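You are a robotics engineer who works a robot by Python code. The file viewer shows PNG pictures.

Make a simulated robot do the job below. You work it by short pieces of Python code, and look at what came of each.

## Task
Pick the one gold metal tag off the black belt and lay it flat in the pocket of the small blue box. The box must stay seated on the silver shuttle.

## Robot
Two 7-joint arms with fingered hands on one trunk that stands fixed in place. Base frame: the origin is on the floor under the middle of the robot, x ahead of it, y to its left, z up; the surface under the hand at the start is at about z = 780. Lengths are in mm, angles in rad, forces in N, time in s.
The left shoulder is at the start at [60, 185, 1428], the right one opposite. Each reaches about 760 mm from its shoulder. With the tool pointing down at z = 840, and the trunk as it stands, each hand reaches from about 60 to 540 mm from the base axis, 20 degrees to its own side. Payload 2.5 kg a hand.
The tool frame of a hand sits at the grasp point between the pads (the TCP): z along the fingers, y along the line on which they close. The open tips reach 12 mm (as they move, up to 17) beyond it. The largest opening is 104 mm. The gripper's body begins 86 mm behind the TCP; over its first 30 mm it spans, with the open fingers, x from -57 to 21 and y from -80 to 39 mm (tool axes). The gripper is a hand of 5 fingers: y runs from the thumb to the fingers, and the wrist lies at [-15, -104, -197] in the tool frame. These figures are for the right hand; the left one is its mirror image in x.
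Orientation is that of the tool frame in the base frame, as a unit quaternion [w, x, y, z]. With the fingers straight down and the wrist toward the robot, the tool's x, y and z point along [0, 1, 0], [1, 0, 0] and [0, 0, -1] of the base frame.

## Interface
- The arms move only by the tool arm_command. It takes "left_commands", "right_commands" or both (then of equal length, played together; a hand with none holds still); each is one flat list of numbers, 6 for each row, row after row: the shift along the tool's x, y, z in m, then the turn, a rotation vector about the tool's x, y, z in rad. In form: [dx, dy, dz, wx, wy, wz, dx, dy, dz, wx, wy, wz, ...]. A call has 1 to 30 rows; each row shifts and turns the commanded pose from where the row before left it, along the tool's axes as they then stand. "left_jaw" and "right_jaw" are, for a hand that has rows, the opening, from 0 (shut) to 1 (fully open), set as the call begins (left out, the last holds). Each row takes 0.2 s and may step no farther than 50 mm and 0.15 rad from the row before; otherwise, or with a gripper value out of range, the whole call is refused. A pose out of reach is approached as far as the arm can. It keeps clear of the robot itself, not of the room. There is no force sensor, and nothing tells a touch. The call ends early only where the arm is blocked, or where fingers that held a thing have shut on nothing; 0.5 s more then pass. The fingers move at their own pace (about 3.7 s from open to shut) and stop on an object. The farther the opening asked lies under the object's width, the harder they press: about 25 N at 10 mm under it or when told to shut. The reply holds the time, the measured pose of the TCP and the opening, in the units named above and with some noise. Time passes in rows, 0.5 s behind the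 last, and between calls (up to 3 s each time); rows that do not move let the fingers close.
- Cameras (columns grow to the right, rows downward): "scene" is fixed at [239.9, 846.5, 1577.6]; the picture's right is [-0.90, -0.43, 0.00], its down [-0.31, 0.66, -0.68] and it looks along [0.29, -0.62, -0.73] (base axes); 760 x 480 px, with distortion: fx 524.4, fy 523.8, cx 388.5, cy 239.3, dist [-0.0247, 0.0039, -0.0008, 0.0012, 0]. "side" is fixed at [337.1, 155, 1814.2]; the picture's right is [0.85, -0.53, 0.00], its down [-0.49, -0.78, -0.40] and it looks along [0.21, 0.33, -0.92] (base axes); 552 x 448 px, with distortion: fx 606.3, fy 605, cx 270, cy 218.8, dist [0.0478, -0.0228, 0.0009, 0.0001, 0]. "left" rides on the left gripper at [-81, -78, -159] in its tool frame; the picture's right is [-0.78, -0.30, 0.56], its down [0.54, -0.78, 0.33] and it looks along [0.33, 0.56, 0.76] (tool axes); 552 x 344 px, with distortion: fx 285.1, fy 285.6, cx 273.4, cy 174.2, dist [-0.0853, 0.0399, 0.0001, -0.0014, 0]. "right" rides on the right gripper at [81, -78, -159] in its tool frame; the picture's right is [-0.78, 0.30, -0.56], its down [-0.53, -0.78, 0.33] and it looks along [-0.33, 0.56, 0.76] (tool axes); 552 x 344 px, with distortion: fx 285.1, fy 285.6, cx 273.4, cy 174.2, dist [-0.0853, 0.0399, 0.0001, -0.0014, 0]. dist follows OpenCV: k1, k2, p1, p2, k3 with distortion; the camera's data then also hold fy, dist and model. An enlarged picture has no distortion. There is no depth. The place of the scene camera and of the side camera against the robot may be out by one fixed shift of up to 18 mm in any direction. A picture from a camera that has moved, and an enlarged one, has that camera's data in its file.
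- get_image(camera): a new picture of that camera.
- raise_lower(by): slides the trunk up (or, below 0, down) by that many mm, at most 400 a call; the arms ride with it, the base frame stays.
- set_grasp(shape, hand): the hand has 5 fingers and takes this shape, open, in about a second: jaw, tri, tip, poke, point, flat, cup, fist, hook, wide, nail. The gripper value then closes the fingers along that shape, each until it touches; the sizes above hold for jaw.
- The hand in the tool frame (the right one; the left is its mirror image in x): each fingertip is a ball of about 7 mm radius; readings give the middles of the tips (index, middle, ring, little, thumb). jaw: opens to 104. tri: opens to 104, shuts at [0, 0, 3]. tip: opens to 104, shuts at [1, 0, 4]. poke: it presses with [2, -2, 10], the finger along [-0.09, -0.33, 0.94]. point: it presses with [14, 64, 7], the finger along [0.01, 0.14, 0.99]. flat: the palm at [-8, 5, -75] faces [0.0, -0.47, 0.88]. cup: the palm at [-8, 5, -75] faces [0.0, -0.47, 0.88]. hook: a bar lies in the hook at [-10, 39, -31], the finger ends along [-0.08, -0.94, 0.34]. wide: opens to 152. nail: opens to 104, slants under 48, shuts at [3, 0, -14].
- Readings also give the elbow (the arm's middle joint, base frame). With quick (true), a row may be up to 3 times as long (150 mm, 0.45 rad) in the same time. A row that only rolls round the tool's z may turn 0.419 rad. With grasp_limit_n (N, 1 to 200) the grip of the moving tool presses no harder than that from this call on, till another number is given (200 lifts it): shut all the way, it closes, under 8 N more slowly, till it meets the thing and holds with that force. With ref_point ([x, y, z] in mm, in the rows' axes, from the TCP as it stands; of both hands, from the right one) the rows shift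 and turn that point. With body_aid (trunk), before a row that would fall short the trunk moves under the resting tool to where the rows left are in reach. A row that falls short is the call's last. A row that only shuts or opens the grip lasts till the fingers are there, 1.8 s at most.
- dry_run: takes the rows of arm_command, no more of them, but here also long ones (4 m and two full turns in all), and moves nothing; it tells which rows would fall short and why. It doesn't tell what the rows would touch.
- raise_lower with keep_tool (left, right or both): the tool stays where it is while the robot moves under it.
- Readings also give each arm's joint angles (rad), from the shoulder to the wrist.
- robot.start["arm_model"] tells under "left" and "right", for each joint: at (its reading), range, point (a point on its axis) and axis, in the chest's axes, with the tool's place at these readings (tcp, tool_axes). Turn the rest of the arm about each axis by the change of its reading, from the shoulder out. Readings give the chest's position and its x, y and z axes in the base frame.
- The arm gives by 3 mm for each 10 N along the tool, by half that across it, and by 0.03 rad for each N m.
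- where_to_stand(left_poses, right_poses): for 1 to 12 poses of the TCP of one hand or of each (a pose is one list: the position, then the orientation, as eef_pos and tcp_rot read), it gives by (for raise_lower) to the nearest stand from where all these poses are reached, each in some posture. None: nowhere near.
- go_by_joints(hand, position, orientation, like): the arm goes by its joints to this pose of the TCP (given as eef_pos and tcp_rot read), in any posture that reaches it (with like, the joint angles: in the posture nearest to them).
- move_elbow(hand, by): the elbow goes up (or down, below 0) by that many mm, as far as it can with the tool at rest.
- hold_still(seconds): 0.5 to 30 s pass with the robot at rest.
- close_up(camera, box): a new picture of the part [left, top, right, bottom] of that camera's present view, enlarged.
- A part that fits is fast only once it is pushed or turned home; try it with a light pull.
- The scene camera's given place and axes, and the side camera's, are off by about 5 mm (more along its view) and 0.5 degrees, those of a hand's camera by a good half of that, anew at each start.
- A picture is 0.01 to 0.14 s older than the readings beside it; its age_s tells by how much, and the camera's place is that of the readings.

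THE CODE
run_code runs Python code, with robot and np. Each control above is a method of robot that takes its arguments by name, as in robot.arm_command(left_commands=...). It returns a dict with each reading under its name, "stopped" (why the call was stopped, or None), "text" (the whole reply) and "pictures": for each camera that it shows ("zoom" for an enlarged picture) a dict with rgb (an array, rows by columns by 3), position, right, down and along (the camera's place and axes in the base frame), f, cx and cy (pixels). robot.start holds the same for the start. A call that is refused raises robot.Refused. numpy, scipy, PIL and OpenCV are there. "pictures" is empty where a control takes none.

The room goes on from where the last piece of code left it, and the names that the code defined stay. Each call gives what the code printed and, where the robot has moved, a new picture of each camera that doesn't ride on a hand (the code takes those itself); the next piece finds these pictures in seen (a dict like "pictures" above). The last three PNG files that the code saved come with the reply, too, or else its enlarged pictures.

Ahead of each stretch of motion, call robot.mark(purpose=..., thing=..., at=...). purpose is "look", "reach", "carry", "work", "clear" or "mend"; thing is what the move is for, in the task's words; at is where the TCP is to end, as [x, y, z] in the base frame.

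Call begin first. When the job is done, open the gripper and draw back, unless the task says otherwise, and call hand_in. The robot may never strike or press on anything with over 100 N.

Request:
begin()

```text
The code runs in /workdir/runs/start0.
clock: 0.0
left_eef_pos: [295.1, 381.2, 1153.2]
left_tcp_rot: [0.0, 0.707, 0.707, -0.001]
left_width: 103.5
left_shape: jaw
left_fingertips: [[-6.1, 57.9, 2.8], [11.5, 58.7, 4.1], [27.5, 60.2, -0.1], [43.7, 57.8, -18.3], [0.4, -58.8, 1.8]]
left_joint angles: [-0.646, 0.672, 0.859, 2.267, 1.047, -1.325, -0.058]
left_elbow: [-52.4, 364.1, 1259.5]
right_eef_pos: [322.3, 28.8, 1146.9]
right_tcp_rot: [0.0, 0.707, 0.707, 0.0]
right_width: 103.8
right_shape: jaw
right_fingertips: [[5.9, 57.8, 3.2], [-10.3, 58.2, 3.9], [-27.9, 59.2, 0.0], [-42.5, 57.0, -19.0], [-0.7, -59.5, 1.5]]
right_joint angles: [0.283, -0.002, -0.998, 2.231, -0.337, -2.007, 0.82]
right_elbow: [142.9, -166.8, 1173.9]
trunk travel left (down, up): [-823.0, 117.0]
chest position: [0.9, 0.7, 1427.7]
chest axes: [[1.0, -0.0002, 0.0], [0.0002, 1.0, 0.0], [0.0, 0.0, 1.0]]
at 0 s; pictures: scene, side
```

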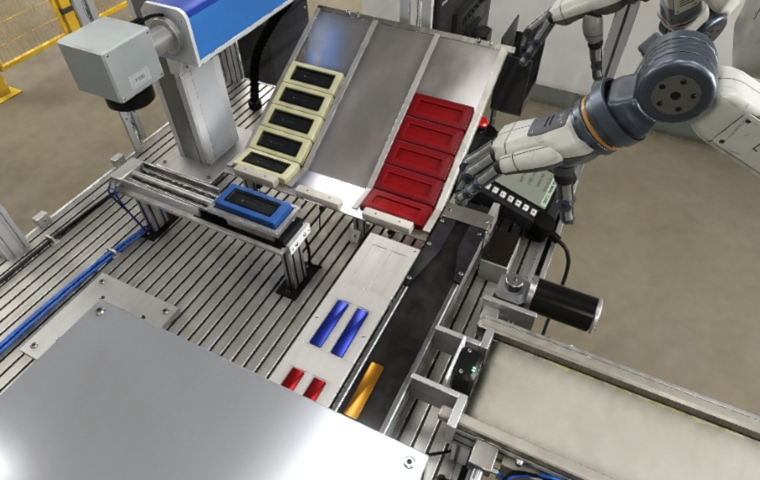

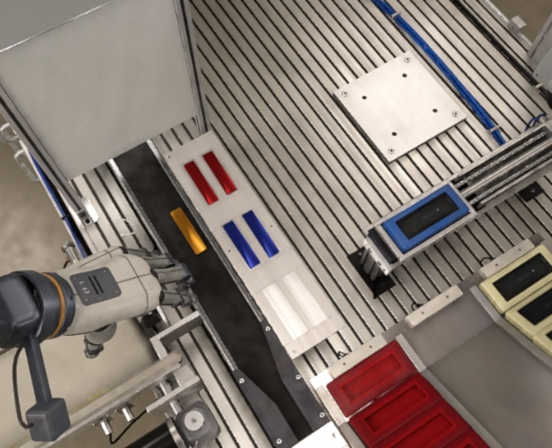

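```python
import numpy as np, cv2, json
from PIL import Image
print(robot.start.keys())
print(robot.start['text'])
print(robot.start['arm_model'])
for k,p in robot.start['pictures'].items():
    print(k,{a:(b if a!='rgb' else b.shape) for a,b in p.items()})
z1=robot.close_up(camera='side',box=[150,190,230,270])['pictures']['zoom']
z2=robot.close_up(camera='scene',box=[320,345,410,435])['pictures']['zoom']
z3=robot.close_up(camera='side',box=[360,165,480,275])['pictures']['zoom']
for z in (z1,z2,z3): print({a:(b if a!='rgb' else b.shape) for a,b in z.items()})
```

```text
dict_keys(['stopped', 'text', 'clock', 'left_eef_pos', 'left_tcp_rot', 'left_width', 'left_shape', 'left_fingertips', 'left_joint angles', 'left_elbow', 'right_eef_pos', 'right_tcp_rot', 'right_width', 'right_shape', 'right_fingertips', 'right_joint angles', 'right_elbow', 'trunk travel left (down, up)', 'chest position', 'chest axes', 'pictures', 'arm_model'])
clock: 0.0
left_eef_pos: [295.1, 381.2, 1153.2]
left_tcp_rot: [0.0, 0.707, 0.707, -0.001]
left_width: 103.5
left_shape: jaw
left_fingertips: [[-6.1, 57.9, 2.8], [11.5, 58.7, 4.1], [27.5, 60.2, -0.1], [43.7, 57.8, -18.3], [0.4, -58.8, 1.8]]
left_joint angles: [-0.646, 0.672, 0.859, 2.267, 1.047, -1.325, -0.058]
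left_elbow: [-52.4, 364.1, 1259.5]
right_eef_pos: [322.3, 28.8, 1146.9]
right_tcp_rot: [0.0, 0.707, 0.707, 0.0]
right_width: 103.8
right_shape: jaw
right_fingertips: [[5.9, 57.8, 3.2], [-10.3, 58.2, 3.9], [-27.9, 59.2, 0.0], [-42.5, 57.0, -19.0], [-0.7, -59.5, 1.5]]
right_joint angles: [0.283, -0.002, -0.998, 2.231, -0.337, -2.007, 0.82]
right_elbow: [142.9, -166.8, 1173.9]
trunk travel left (down, up): [-823.0, 117.0]
chest position: [0.9, 0.7, 1427.7]
chest axes: [[1.0, -0.0002, 0.0], [0.0002, 1.0, 0.0], [0.0, 0.0, 1.0]]
{'left': {'at': [-0.64647, 0.67125, 0.85888, 2.26771, 1.04702, -1.32418, -0.05742], 'range': [[-1.15192, 2.96706], [-0.40143, 2.56563], [-2.56563, 2.56563], [0.03491, 2.51327], [-2.86234, 2.86234], [-2.00713, 2.00713], [-3.00197, 3.00197]], 'point': [[60.0, 126.2, 0.0], [60.0, 185.0, 0.0], [21.8, 235.4, -50.6], [-51.3, 364.8, -169.1], [28.4, 386.6, -146.7], [191.1, 396.4, -78.1], [224.2, 396.3, -122.1]], 'axis': [[0.0, -1.0, 0.0], [0.7982, 0.0, -0.6023], [0.4716, -0.622, 0.625], [0.3596, -0.5115, -0.7804], [-0.9201, -0.0554, -0.3877], [0.0456, -0.9984, 0.0345], [-0.6018, 0.0001, 0.7986]], 'slides': [False, False, False, False, False, False, False], 'tcp': [295.5, 381.3, -275.4], 'tool_axes': [[0.0002, 1.0, 0.0], [1.0, -0.0002, 0.0], [0.0, 0.0, -1.0]]}, 'right': {'at': [0.28327, -0.00227, -0.99903, 2.23036, -0.33685, -2.0073, 0.82065], 'range': [[-1.15192, 2.96706], [-0.40143, 2.56563], [-2.56563, 2.56563], [0.03491, 2.51327], [-2.86234, 2.86234], [-2.00713, 2.00713], [-3.00197, 3.00197]], 'point': [[60.0, -126.2, 0.0], [60.0, -185.0, 0.0], [82.6, -184.8, -77.8], [145.8, -167.6, -256.2], [176.5, -102.1, -210.5], [218.7, 15.2, -85.1], [251.8, 15.2, -129.0]], 'axis': [[0.0, -1.0, 0.0], [-0.9601, 0.0, -0.2795], [0.2795, 0.0022, -0.9601], [0.8077, -0.5412,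 0.2339], [0.239, 0.6632, 0.7093], [0.5842, -0.6816, 0.4405], [0.6018, -0.0003, -0.7986]], 'slides': [False, False, False, False, False, False, False], 'tcp': [323.2, 30.1, -282.3], 'tool_axes': [[0.0001, 1.0, -0.0003], [1.0, -0.0001, 0.0], [0.0, -0.0003, -1.0]]}}
scene {'position': array([ 239.9,  846.5, 1577.6]), 'right': array([-0.9049, -0.4256,  0.    ]), 'down': array([-0.3104,  0.66  , -0.6841]), 'along': array([ 0.2912, -0.6191, -0.7293]), 'f': 524.4, 'cx': 388.5, 'cy': 239.3, 'fy': 523.8, 'dist': array([-0.0247,  0.0039, -0.0008,  0.0012,  0.    ]), 'model': 'radial', 'age_s': 0.087, 'rgb': (480, 760, 3)}
right {'position': array([ 245.3,  111.2, 1304.3]), 'right': array([ 0.2956, -0.7758,  0.5575]), 'down': array([-0.7769, -0.5349, -0.3323]), 'along': array([ 0.556 , -0.3349, -0.7608]), 'f': 285.1, 'cx': 273.4, 'cy': 174.2, 'fy': 285.6, 'dist': array([-0.0853,  0.0399,  0.0001, -0.0014,  0.    ]), 'model': 'radial', 'age_s': 0.093, 'rgb': (344, 552, 3)}
left {'position': array([ 217.5,  301.4, 1312.4]), 'right': array([-0.2973, -0.7769, -0.5551]), 'down': array([-0.7763,  0.535 , -0.3331]), 'along': array([ 0.5558,  0.3319, -0.7622]), 'f': 285.1, 'cx': 273.4, 'cy': 174.2, 'fy': 285.6, 'dist': array([-0.0853,  0.0399,  0.0001, -0.0014,  0.    ]), 'model': 'radial', 'age_s': 0.078, 'rgb': (344, 552, 3)}
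side {'position': array([ 337.1,  155. , 1814.2]), 'right': array([ 0.8453, -0.5343,  0.    ]), 'down': array([-0.4908, -0.7764, -0.3954]), 'along': array([ 0.2112,  0.3342, -0.9185]), 'f': 606.3, 'cx': 270.0, 'cy': 218.8, 'fy': 605.0, 'dist': array([ 0.0478, -0.0228,  0.0009,  0.0001,  0.    ]), 'model': 'radial', 'age_s': 0.085, 'rgb': (448, 552, 3)}
{'position': array([ 337.1,  155. , 1814.2]), 'right': array([ 0.8453, -0.5343,  0.    ]), 'down': array([-0.4908, -0.7764, -0.3954]), 'along': array([ 0.2112,  0.3342, -0.9185]), 'f': 3401.8, 'cx': 724.1, 'cy': 161.8, 'age_s': 0.085, 'rgb': (449, 552, 3)}
{'position': array([ 239.9,  846.5, 1577.6]), 'right': array([-0.9049, -0.4256,  0.    ]), 'down': array([-0.3104,  0.66  , -0.6841]), 'along': array([ 0.2912, -0.6191, -0.7293]), 'f': 2762.6, 'cx': 504.8, 'cy': -558.4, 'age_s': 0.087, 'rgb': (479, 760, 3)}
{'position': array([ 337.1,  155. , 1814.2]), 'right': array([ 0.8453, -0.5343,  0.    ]), 'down': array([-0.4908, -0.7764, -0.3954]), 'along': array([ 0.2112,  0.3342, -0.9185]), 'f': 2474.7, 'cx': -333.6, 'cy': 219.7, 'age_s': 0.085, 'rgb': (449, 552, 3)}
at 0 s; pictures: 002_zoom.png, 003_zoom.png, 004_zoom.png
```

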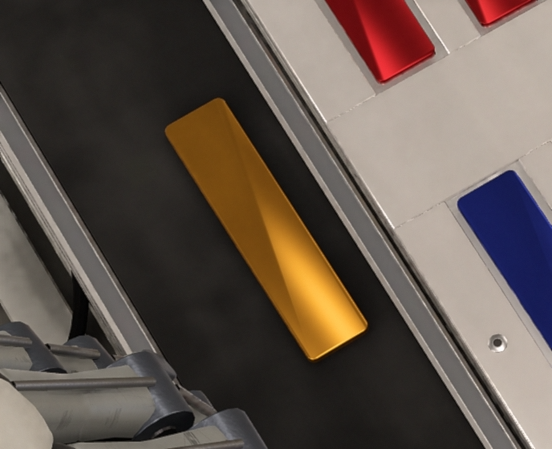

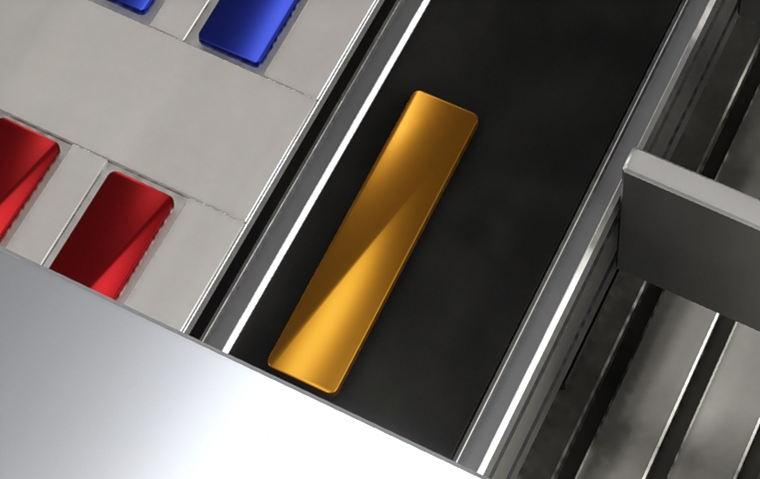

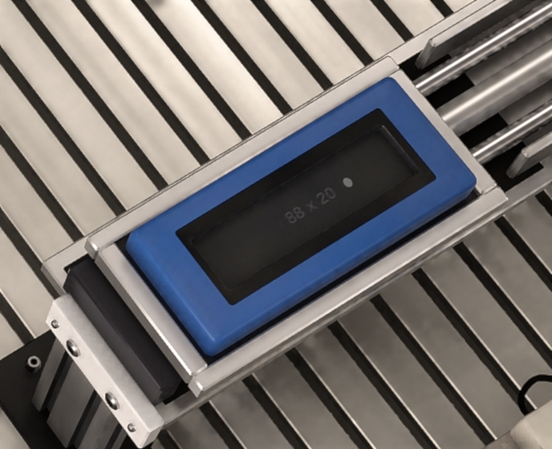

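```python
z4=robot.close_up(camera='scene',box=[200,165,310,250])['pictures']['zoom']
L0=robot.get_image(camera='left')['pictures']['left']
R0=robot.get_image(camera='right')['pictures']['right']
def sv(p,n,s=1):
    im=Image.fromarray(p['rgb'] if isinstance(p,dict) else p)
    if s!=1: im=im.resize((int(im.width*s),int(im.height*s)),Image.BICUBIC)
    im.save(n+'.png')
sv(z4,'z4');sv(L0,'L0',2);sv(R0,'R0',2)
print({a:(b if a!='rgb' else b.shape) for a,b in z4.items()})
```

```text
{'position': array([ 239.9,  846.5, 1577.6]), 'right': array([-0.9049, -0.4256,  0.    ]), 'down': array([-0.3104,  0.66  , -0.6841]), 'along': array([ 0.2912, -0.6191, -0.7293]), 'f': 2939.2, 'cx': 1130.9, 'cy': 418.1, 'age_s': 0.087, 'rgb': (479, 760, 3)}
at 0 s; pictures: z4.png, L0.png, R0.png
```

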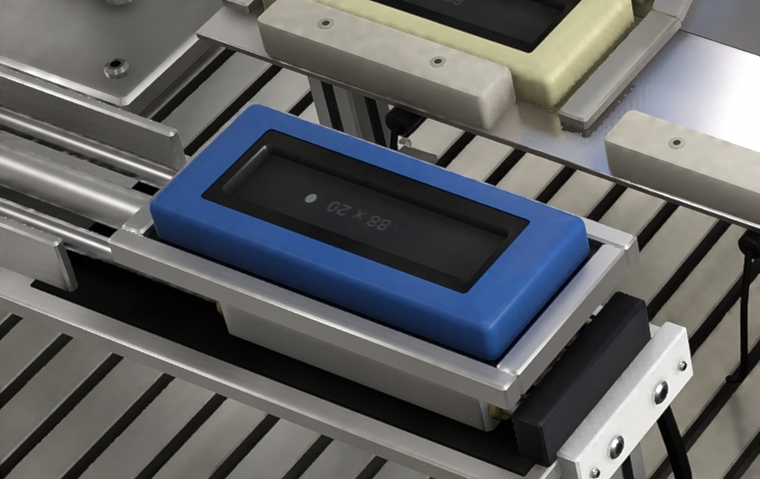

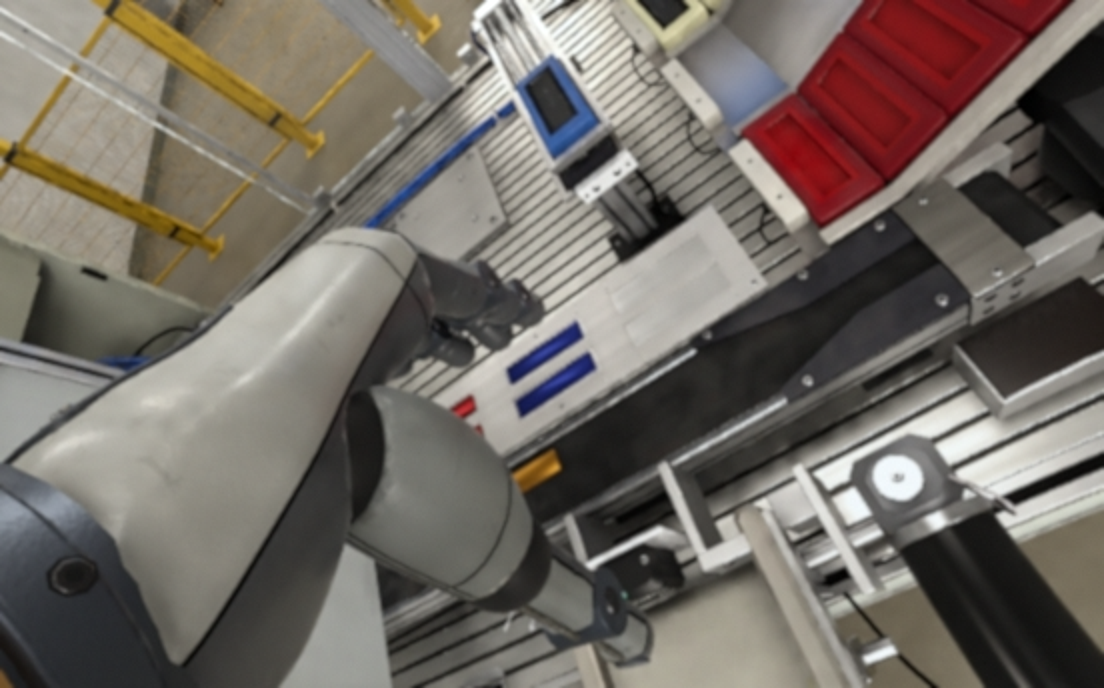

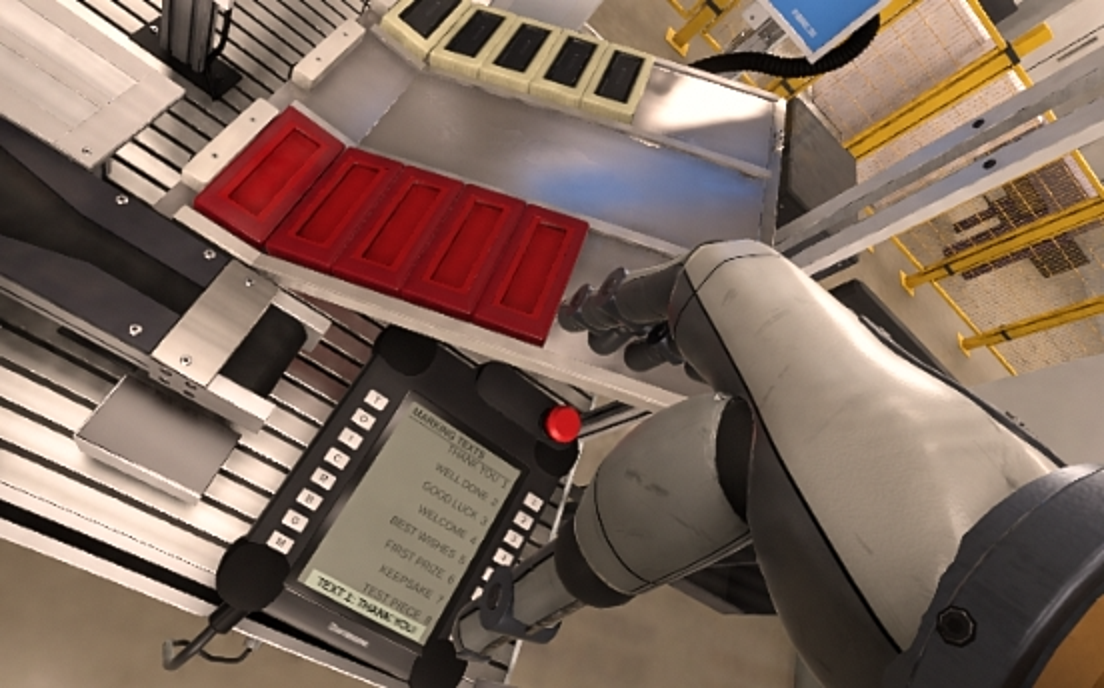

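```python
from scipy.spatial.transform import Rotation as Rot
np.set_printoptions(precision=1,suppress=True,linewidth=160)
def camR(p):
    M=np.array([p['right'],p['down'],p['along']],float)
    u,s,vt=np.linalg.svd(M); return u@vt
def ray(p,uv):
    K=np.array([[p['f'],0,p['cx']],[0,p.get('fy',p['f']),p['cy']],[0,0,1.]])
    d=np.array(p.get('dist',np.zeros(5)),float)
    n=cv2.undistortPointsIter(np.array([[uv]],float),K,d,None,None,(3,100,1e-9))[0,0]
    v=camR(p).T@np.array([n[0],n[1],1]); return np.array(p['position'],float),v/np.linalg.norm(v)
def proj(p,X):
    X=np.atleast_2d(np.array(X,float))
    K=np.array([[p['f'],0,p['cx']],[0,p.get('fy',p['f']),p['cy']],[0,0,1.]])
    d=np.array(p.get('dist',np.zeros(5)),float)
    Xc=(X-p['position'])@camR(p).T
    return cv2.projectPoints(Xc,np.zeros(3),np.zeros(3),K,d)[0][:,0]
def tri(*obs):
    A=np.zeros((3,3));b=np.zeros(3);rs=[ray(*o) for o in obs]
    for o,v in rs:
        M=np.eye(3)-np.outer(v,v);A+=M;b+=M@o
    X=np.linalg.solve(A,b)
    return X,[round(float(np.linalg.norm(np.cross(X-o,v))),1) for o,v in rs]
def onz(p,uv,z):
    o,v=ray(p,uv); return o+v*(z-o[2])/v[2]
SC=robot.start['pictures']['scene'];SD=robot.start['pictures']['side']
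T=[]
for a,b in [((163,128),(334,396)),((221,96),(266,364)),((370,327),(416,89)),((311,363),(480,115))]:
    X,e=tri((z1,a),(z2,b));T.append(X);print(X,e)
T=np.array(T);print(T.mean(0),[np.linalg.norm(T[i]-T[(i+1)%4]) for i in range(4)])
print('box insert corners')
B=[]
for a,b in [((175,231),(466,294)),((380,108),(200,196)),((437,178),(269,128)),((232,306),(531,220))]:
    X,e=tri((z3,a),(z4,b));B.append(X);print(X,e)
B=np.array(B);print(B.mean(0),[np.linalg.norm(B[i]-B[(i+1)%4]) for i in range(4)])
print('dot',tri((z3,(348,182)),(z4,(311,198.5))))
Lz1=robot.close_up(camera='left',box=[240,15,320,95])['pictures']['zoom']
Lz2=robot.close_up(camera='left',box=[215,150,335,260])['pictures']['zoom']
```

```text
[412.3 587.9 892.3] [2.1, 2.1]
[432.  587.8 892.4] [2.0, 2.0]
[432.5 500.2 893.5] [2.2, 2.2]
[412.8 499.8 893.4] [2.1, 2.1]
[422.4 543.9 892.9] [np.float64(19.729421293486652), np.float64(87.67193381959525), np.float64(19.704072550823984), np.float64(88.15246926961072)]
box insert corners
[691.4 359.8 958.6] [1.4, 1.4]
[789.3 359.  959.3] [0.6, 0.6]
[788.7 324.3 959.9] [0.6, 0.6]
[691.1 324.3 959.1] [1.2, 1.2]
[740.1 341.8 959.2] [np.float64(97.9531925030669), np.float64(34.74478449698578), np.float64(97.62227199003694), np.float64(35.50263918126386)]
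dot (array([761.2, 341.9, 955.1]), [0.9, 0.9])
at 0 s; pictures: 008_zoom.png, 009_zoom.png
```

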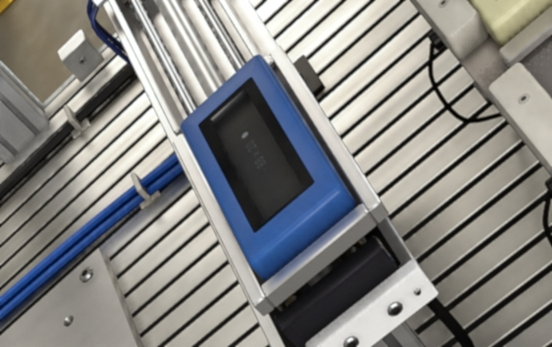

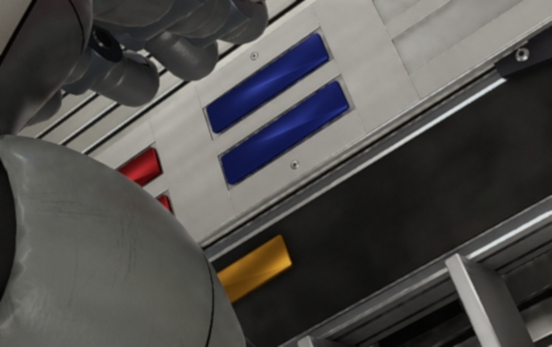

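```python
print('left cam predicted box corners',proj(Lz1,B))
print('left cam predicted tag corners',proj(Lz2,T))
z5=robot.close_up(camera='scene',box=[212,178,298,232])['pictures']['zoom']
z6=robot.close_up(camera='side',box=[385,185,470,252])['pictures']['zoom']
Lz3=robot.close_up(camera='left',box=[245,215,300,255])['pictures']['zoom']
def gam(p,g=0.5): return (255*(p['rgb']/255.)**g).astype(np.uint8)
sv(gam(z5),'z5',2);sv(gam(z6),'z6',2);sv(gam(Lz3,0.7),'Lz3',2)
```

```text
left cam predicted box corners [[268.8 208.3]
 [210.6 100.3]
 [263.2  51.8]
 [329.3 156.3]]
left cam predicted tag corners [[190.  317.4]
 [181.9 286.8]
 [295.5 215.1]
 [307.3 245.5]]
at 0 s; pictures: z5.png, z6.png, Lz3.png
```

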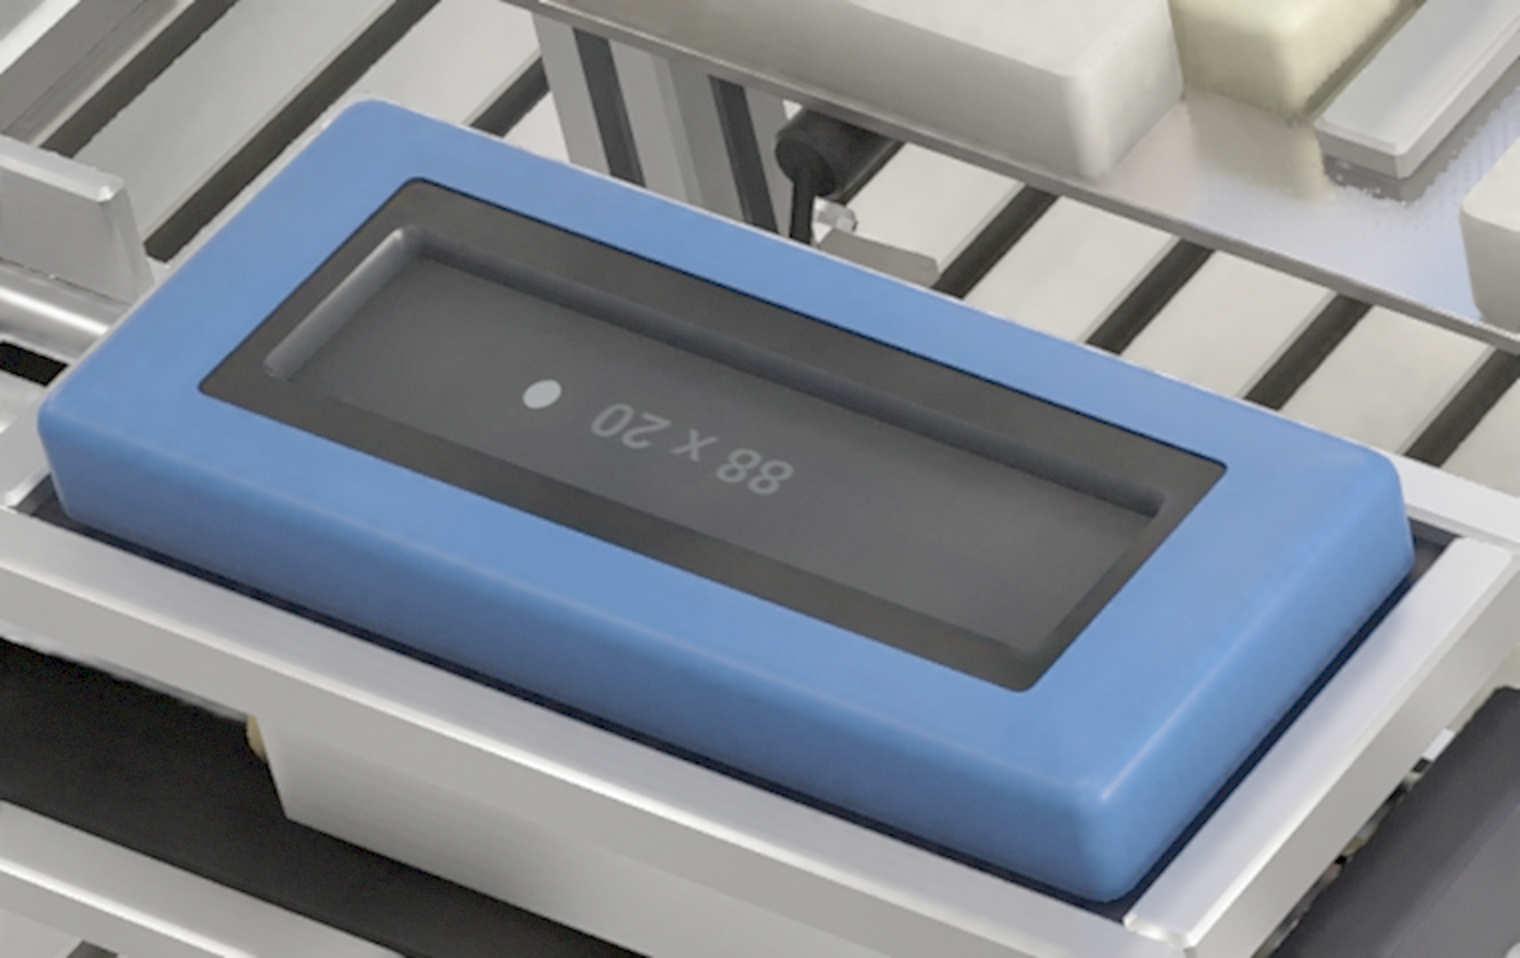

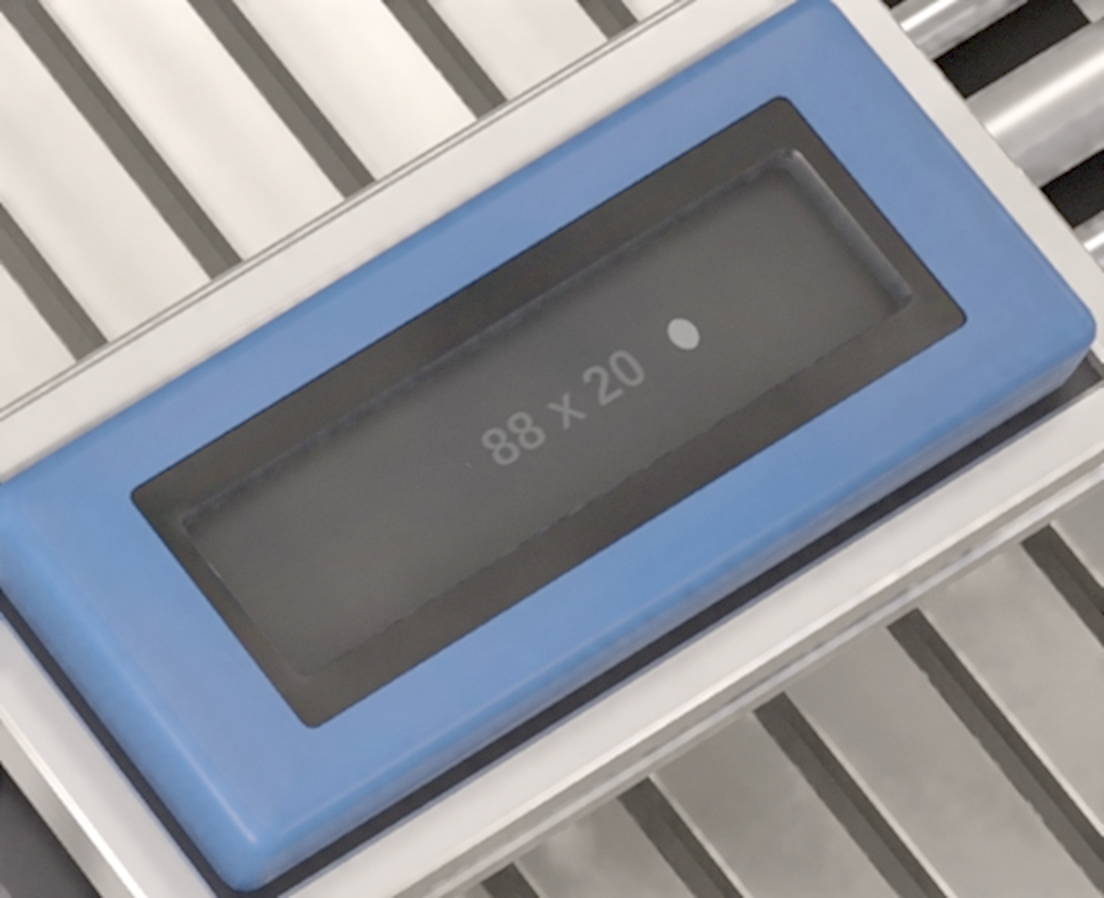

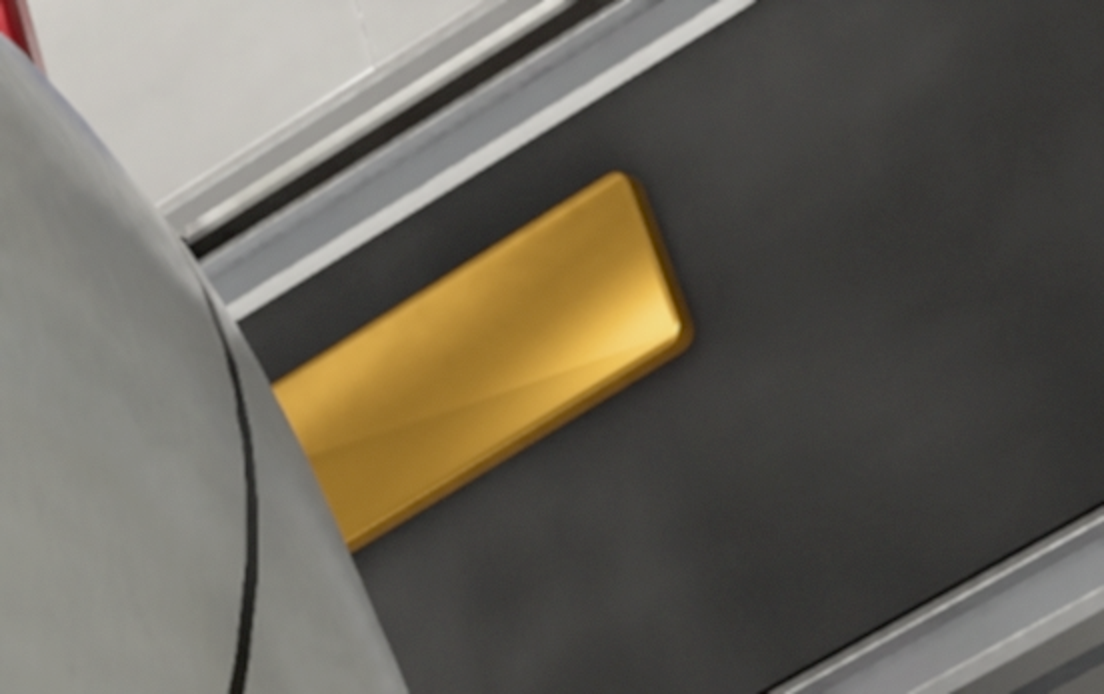

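```python
from scipy.optimize import least_squares
obsL=[(Lz1,(253,233.5),B[0]),(Lz1,(198,124),B[1]),(Lz1,(251,77),B[2]),(Lz1,(315,182),B[3]),(Lz3,(312,84),T[2]),(Lz3,(343,166),T[3])]
r=least_squares(lambda s:np.concatenate([(proj(p,X+s)[0]-uv)/p['f']*500 for p,uv,X in obsL]),np.zeros(3))
sh=r.x;print(sh,r.fun)
# rough screw list from side+scene
cands={'s1':((268,329),(408,277)),'s2':((241,380),(459,274)),'s3':((298,377),(428,243)),'s4':((391,151),(166,310)),'s5':((462,115),(104,279)),'s6':((416,314),(308,193)),'s7':((449,294),(331,202))}
P={}
for k,(a,b) in cands.items():
    X,e=tri((SD,a),(SC,b));print(k,X,e);P[k]=X
P['s8']=onz(z1,(498,343),900);print(P['s8'])
print(tri((z1,(498,343)),(dict(Lz2,position=Lz2['position']-sh),(295,165))))
za=robot.close_up(camera='side',box=[200,270,400,448])['pictures']['zoom']
zb=robot.close_up(camera='scene',box=[280,170,510,320])['pictures']['zoom']
zc=robot.close_up(camera='side',box=[0,0,280,260])['pictures']['zoom']
sv(za,'za',2);sv(zb,'zb',2);sv(zc,'zc',2)
```

```text
[-4.8 12.4 -1.6] [ 0.1  0.1 -0.6 -0.  -1.  -0.3 -0.8  0.3  0.9 -0.3  1.   0.2]
s1 [446.1 334.8 899.2] [1.2, 1.2]
s2 [372.  292.2 898.6] [1.5, 1.5]
s3 [445.  250.7 900.9] [1.5, 1.5]
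s4 [839.4 518.9 802.5] [0.4, 0.4]
s5 [1006.2  511.1  795.6] [2.4, 2.4]
s6 [668.7 239.9 914.7] [22.2, 22.2]
s7 [682.9 225.7 901.1] [28.9, 28.9]
[462.5 474.5 900. ]
(array([462.6, 475. , 899.4]), [0.2, 0.2])
at 0 s; pictures: za.png, zb.png, zc.png
```

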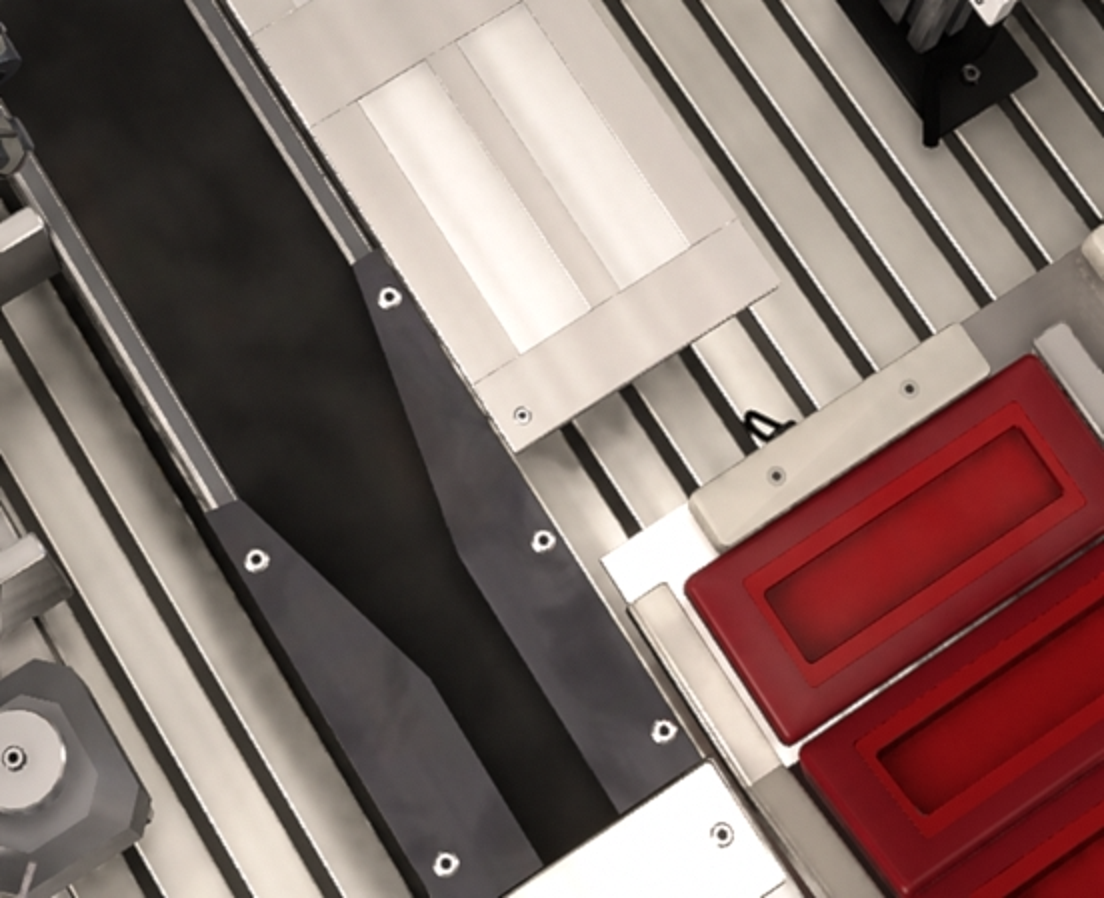

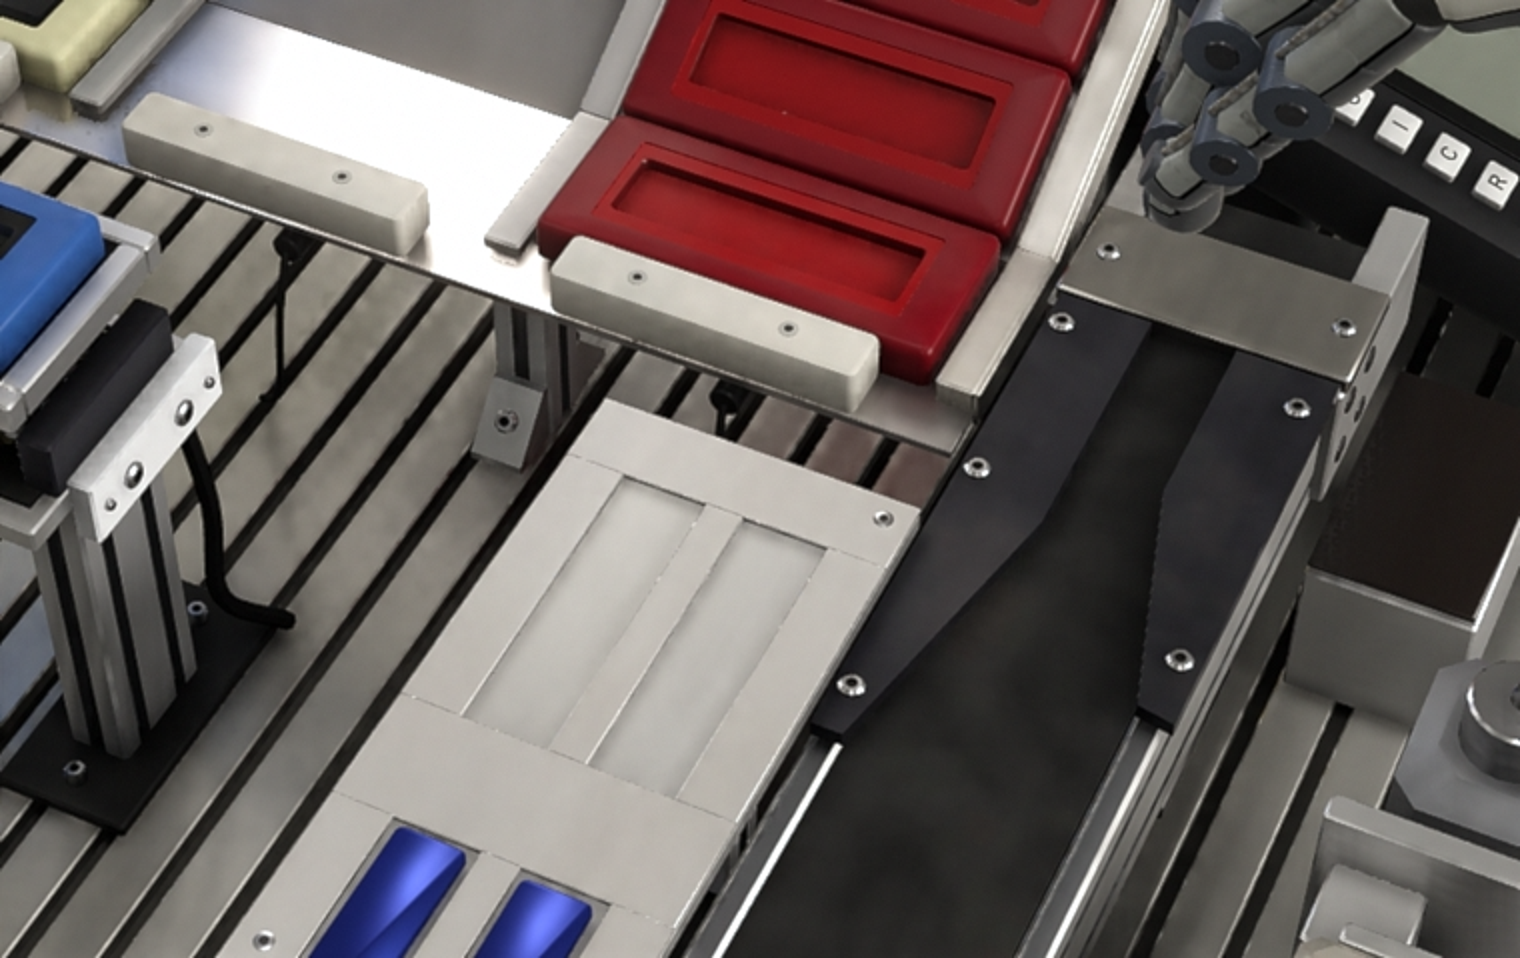

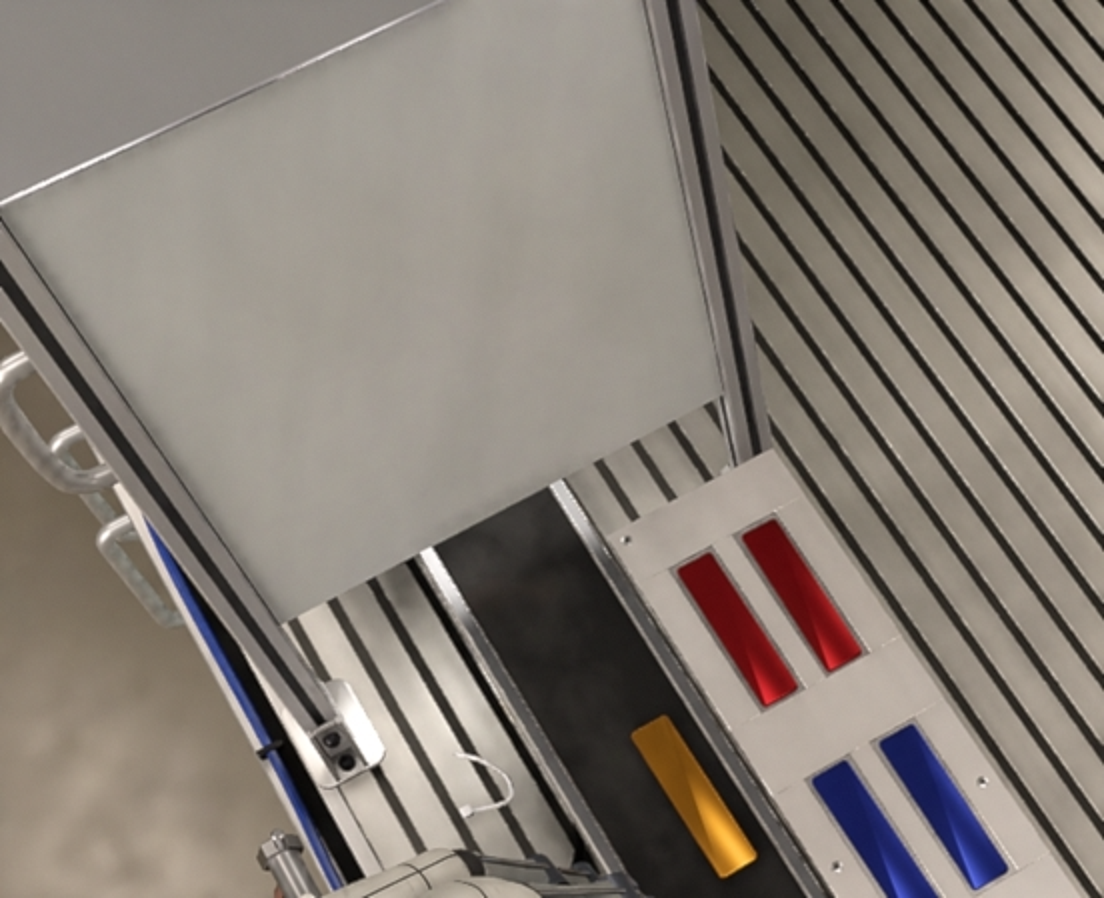

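```python
h=lambda u,v:((u-0.5)/2,(v-0.5)/2)
pairs=[((389,297),(851,684)),((257,560),(1179,659)),((543,540),(976,466)),((664,731),(1061,321)),((445,864),(1296,407)),((722,834),(1108,250)),((522,414),(883,518)),((776,476),(788,328)),((909,388),(637,276))]
F=[]
for a,b in pairs:
    X,e=tri((za,h(*a)),(zb,h(*b)));F.append(X);print(X,e)
X,e=tri((zc,h(983,781)),(zb,h(264,940)));F.append(X);print(X,e)
F.append(np.array([462.6,475,899.4]))
F.append(np.array([761.2,341.9,955.1]))
X,e=tri((z3,(73,349)),(z4,(617,446)));F.append(X);print(X,e)
X,e=tri((z3,(112,401)),(z4,(661,392)));F.append(X);print(X,e)
F=np.array(F)
CAM={'scene':SC,'side':SD,'left':L0,'right':R0}
crops={}
import io,contextlib
def crop_at(cam,base,X,half_mm=10,out=100):
    uv=proj(base,X)[0];H,W=base['rgb'].shape[:2]
    d=(X-base['position'])@base['along']
    if d<0 or not(8<uv[0]<W-8 and 8<uv[1]<H-8): return None
    w,hh=W/12,H/12
    l=int(np.clip(uv[0]-w,0,W-2*w));t=int(np.clip(uv[1]-hh,0,H-2*hh))
    z=robot.close_up(camera=cam,box=[l,t,int(l+2*w),int(t+2*hh)])['pictures']['zoom']
    c=proj(z,X)[0];s=half_mm*z['f']/d/(out/2)
    M=np.array([[s,0,c[0]-s*out/2],[0,s,c[1]-s*out/2]])
    im=cv2.warpAffine(z['rgb'],M,(out,out),flags=cv2.INTER_CUBIC|cv2.WARP_INVERSE_MAP)
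    return z,M,im
mont=np.zeros((400,100*len(F),3),np.uint8)
for j,(cam,base) in enumerate(CAM.items()):
    for i,X in enumerate(F):
        c=crop_at(cam,base,X+(sh if cam in('left','right') else 0))
        if c: crops[cam,i]=c;mont[j*100:j*100+100,i*100:i*100+100]=c[2]
sv(mont,'mont')
```

```text
[445.  335.3 900.5] [2.4, 2.4]
[371.1 290.8 900. ] [2.9, 2.9]
[444.5 251.  901.9] [2.5, 2.5]
[444.  188.4 902.4] [2.8, 2.8]
[372.3 191.7 901.6] [3.0, 3.0]
[441.8 156.9 904.3] [3.0, 3.0]
[458.5 283.9 907.1] [2.6, 2.6]
[511.1 229.4 908. ] [2.3, 2.3]
[558.7 229.3 908.9] [2.2, 2.2]
[539.8 472.6 905.6] [1.9, 1.9]
[649.9 353.9 904.5] [1.4, 1.4]
[649.8 328.3 904.7] [1.6, 1.6]
at 0 s; pictures: mont.png
```

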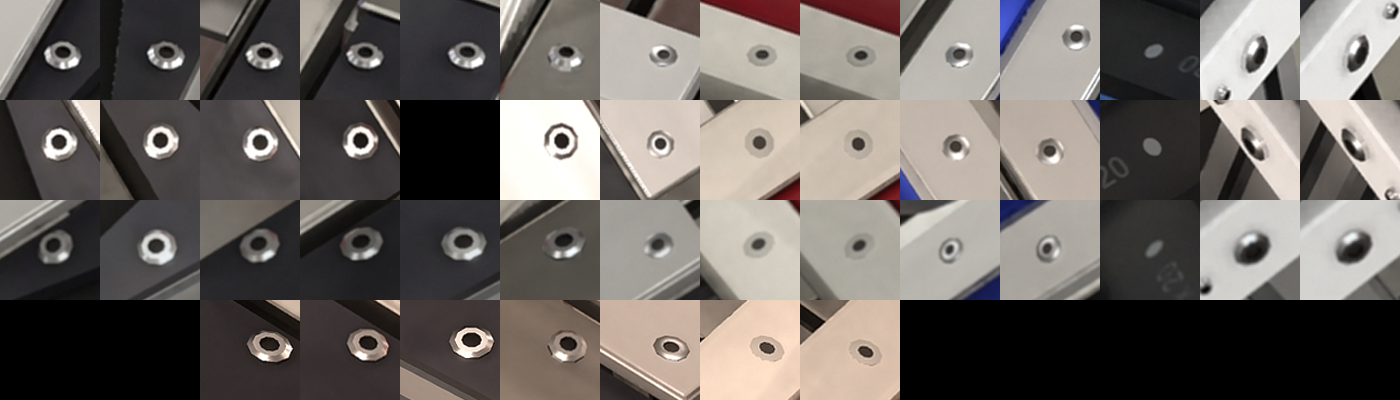

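```python
guess={'scene':[(62,52),(166,52),(264,52),(365,52),(467,52),(565,52),(663,54),(762,54),(861,55),(959,54),(1076,36),(1153,50),(1258,53),(1358,53)],
'side':[(59,142),(160,141),(260,142),(360,141),None,(560,140),(660,143),(759,143),(858,144),(956,146),(1049,150),(1152,146),(1251,145),(1351,145)],
'left':[(55,244),(157,245),(259,243),(362,241),(464,241),(564,241),(658,244),(759,244),(859,245),(951,249),(1047,248),(1155,248),(1252,248),(1353,249)],
'right':[None,None,(269,344),(368,343),(472,341),(567,344),(671,346),(767,348),(865,352),None,None,None,None,None]}
OBS=[]  # (cam, picture, uv, feature key)
for j,cam in enumerate(CAM):
    for i,g in enumerate(guess[cam]):
        if g is None or i>=12: continue
        z,M,im=crops[cam,i];c=np.array([g[0]-100*i,g[1]-100*j],float)
        OBS.append((cam,z,M@np.r_[c,1],'f%d'%i))
for i,(a,b,c) in enumerate([((129,494),(1026,694),(253,233.5)),((784,93),(195,389),(198,124)),((969,320),(413,175),(251,77)),((312,730),(1230,465),(315,182))]):
    OBS+= [('side',z6,h(*a),'b%d'%i),('scene',z5,h(*b),'b%d'%i),('left',Lz1,c,'b%d'%i)]
for i,(a,b) in enumerate([((163,128),(334,394)),((221,96),(266,362)),((369,325),(416,89)),((310,361),(479,114))]):
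    OBS+= [('side',z1,a,'t%d'%i),('scene',z2,b,'t%d'%i)]
OBS+=[('left',Lz3,h(623,167),'t2'),('left',Lz3,h(685,333),'t3')]
X0={**{'f%d'%i:F[i]+sh for i in range(12)},**{'b%d'%i:B[i]+sh for i in range(4)},**{'t%d'%i:T[i]+sh for i in range(4)}}
names=list(CAM)
def corr(p,cam,x):
    k=names.index(cam);d=x[3+6*k:9+6*k];R=camR(p)
    pos=p['position']+R.T@d[:3]+(x[:3] if k<2 else 0)
    R2=Rot.from_rotvec(d[3:]/1000).as_matrix()@R
    return dict(p,position=pos,right=R2[0],down=R2[1],along=R2[2])
def solve(extra=None):
    keys=list(X0)
    def res(x):
        Xs=dict(zip(keys,x[27:].reshape(-1,3)));r=[x[:3]/9]
        for k in range(4):
            s=1 if k<2 else .55
            r.append(x[3+6*k:9+6*k]/(np.array([3,3,5,5,5,5])*s))
        for cam,p,uv,key in OBS:
            o,v=ray(corr(p,cam,x),uv);r.append(np.cross(Xs[key]-o,v)/(0.2 if key[0]=='f' else 0.35))
        zs=np.array([Xs['f%d'%i][2] for i in range(5)]);r.append((zs-zs.mean())/0.15)
        zs=np.array([Xs['f%d'%i][2] for i in (6,9,10)]);r.append((zs-zs.mean())/0.15)
        zs=np.array([Xs['b%d'%i][2] for i in range(4)]);r.append((zs-zs.mean())/0.15)
        zs=np.array([Xs['t%d'%i][2] for i in range(4)]);r.append((zs-zs.mean())/0.15)
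        return np.concatenate(r)
    r=least_squares(res,np.r_[sh,np.zeros(24),np.concatenate([X0[k] for k in keys])])
    sd=np.sqrt(np.diag(np.linalg.inv(r.jac.T@r.jac)))
    return r.x[:27],dict(zip(keys,r.x[27:].reshape(-1,3))),r,sd
cal,XS,r,sd=solve()
print(r.cost,len(r.fun),cal[:3],cal[3:].reshape(4,6))
for i,k in enumerate(XS):print(k,XS[k],sd[27+3*i:30+3*i])
```

```text
12.696375542508306 235 [-1.2 10.   1.5] [[-1.6 -0.1  4.1  4.2  0.4  5.1]
 [-2.5 -0.5 -2.9  1.3  2.1 -0.3]
 [ 0.  -0.7  2.6 -0.3  2.3 -0.7]
 [ 0.1  0.8 -2.3  0.4 -0.2  0.6]]
f0 [442.  347.4 899.8] [2.2 1.7 3.4]
f1 [367.9 302.7 899.8] [1.9 1.5 3.4]
f2 [441.8 262.6 899.9] [2.2 1.4 3.4]
f3 [441.5 199.7 899.9] [2.2 1.4 3.4]
f4 [369.6 202.8 899.8] [1.9 1.4 3.4]
f5 [439.4 168.1 901.5] [2.2 1.4 3.4]
f6 [455.8 295.7 904.8] [2.3 1.5 3.4]
f7 [508.9 241.  904.6] [2.6 1.4 3.4]
f8 [556.8 241.  904.8] [2.9 1.5 3.4]
f9 [536.2 485.2 904.8] [2.8 2.3 3.4]
f10 [456.3 485.4 904.8] [2.3 2.3 3.4]
f11 [759.7 354.7 951.6] [4.1 1.9 3.2]
b0 [689.3 372.8 955.6] [3.7 1.9 3.1]
b1 [787.6 372.2 955.6] [4.3 2.  3.1]
b2 [787.3 337.1 955.6] [4.3 1.8 3.1]
b3 [689.3 337.1 955.6] [3.7 1.8 3.1]
t0 [408.3 599.8 895.3] [2.2 2.9 3.5]
t1 [427.9 599.8 895.2] [2.3 2.9 3.5]
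t2 [428.6 512.9 895.2] [2.2 2.4 3.5]
t3 [409.2 512.4 895.3] [2.1 2.4 3.5]
at 0 s; pictures: none, as the robot has not moved
```

```python
cS=lambda p:corr(p,'scene',cal); cD=lambda p:corr(p,'side',cal); cL=lambda p:corr(p,'left',cal)
def ony(p,uv,y):
    o,v=ray(p,uv); return o+v*(y-o[1])/v[1]
def onx(p,uv,x):
    o,v=ray(p,uv); return o+v*(x-o[0])/v[0]
def line_along(axis,*obs):
    idx=[i for i in range(3) if i!=axis];A=[];b=[]
    for p,uv in obs:
        o,v=ray(p,uv);o=o[idx];v=v[idx];n=np.array([-v[1],v[0]])/np.linalg.norm(v);A.append(n);b.append(n@o)
    s=np.linalg.lstsq(np.array(A),np.array(b),rcond=None)[0];return s,np.array(A)@s-b
print('cabinet top edge (y,z)',line_along(0,(cD(zc),h(250,88)),(cS(z2),(300,385))))
s,_=line_along(0,(cD(zc),h(250,88)),(cS(z2),(300,385)))
print('cab corners',onz(cS(SC),(428,455),s[1]),onz(cS(SC),(101,299),s[1]))
print('panel bottom',ony(cD(zc),h(280,624),s[0]),ony(cD(zc),h(720,394),s[0]))
ze=robot.close_up(camera='side',box=[150,195,225,265])['pictures']['zoom']
sv(gam(ze,.7),'ze',2);sv(gam(z2,.7),'z2',2)
def quat(R):
    q=Rot.from_matrix(R).as_quat();return [float(q[3]),*map(float,q[:3])]
def toR(q): return Rot.from_quat([q[1],q[2],q[3],q[0]]).as_matrix()
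R_down=np.array([[0,1,0],[1,0,0],[0,0,-1.]]).T
def ori(yaw,tilt,pitch=0):
    # yaw about base z from the standard pose; tilt about tool y (positive: wrist toward tool +x)
    return Rot.from_euler('z',yaw,degrees=True).as_matrix()@R_down@Rot.from_euler('y',-tilt,degrees=True).as_matrix()@Rot.from_euler('x',pitch,degrees=True).as_matrix()
print(ori(90,40))
for x in (680,700,720,738):
    for t in (20,30,35,40,45,50):
        r=robot.where_to_stand(left_poses=[[x,355,955]+quat(ori(90,t))])
        print(x,t,r['text'][:100].replace('\n',' '))
```

```text
cabinet top edge (y,z) (array([ 728.3, 1236.4]), array([-0.,  0.]))
cab corners [ 271.9  728.9 1236.4] [ 556.5  728.1 1236.4]
panel bottom [292.4 728.3 921.4] [533.9 728.3 921.4]
[[-0.8  0.   0.6]
 [ 0.   1.  -0. ]
 [-0.6  0.  -0.8]]
680 20 by: None
680 30 by: None
680 35 by: -300.0
680 40 by: -300.0
680 45 by: -300.0
680 50 by: -300.0
700 20 by: None
700 30 by: None
700 35 by: None
700 40 by: None
700 45 by: -300.0
700 50 by: -300.0
720 20 by: None
720 30 by: None
720 35 by: None
720 40 by: None
720 45 by: None
720 50 by: None
738 20 by: None
738 30 by: None
738 35 by: None
738 40 by: None
738 45 by: None
738 50 by: None
at 0 s; pictures: scene, side, ze.png, z2.png
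```

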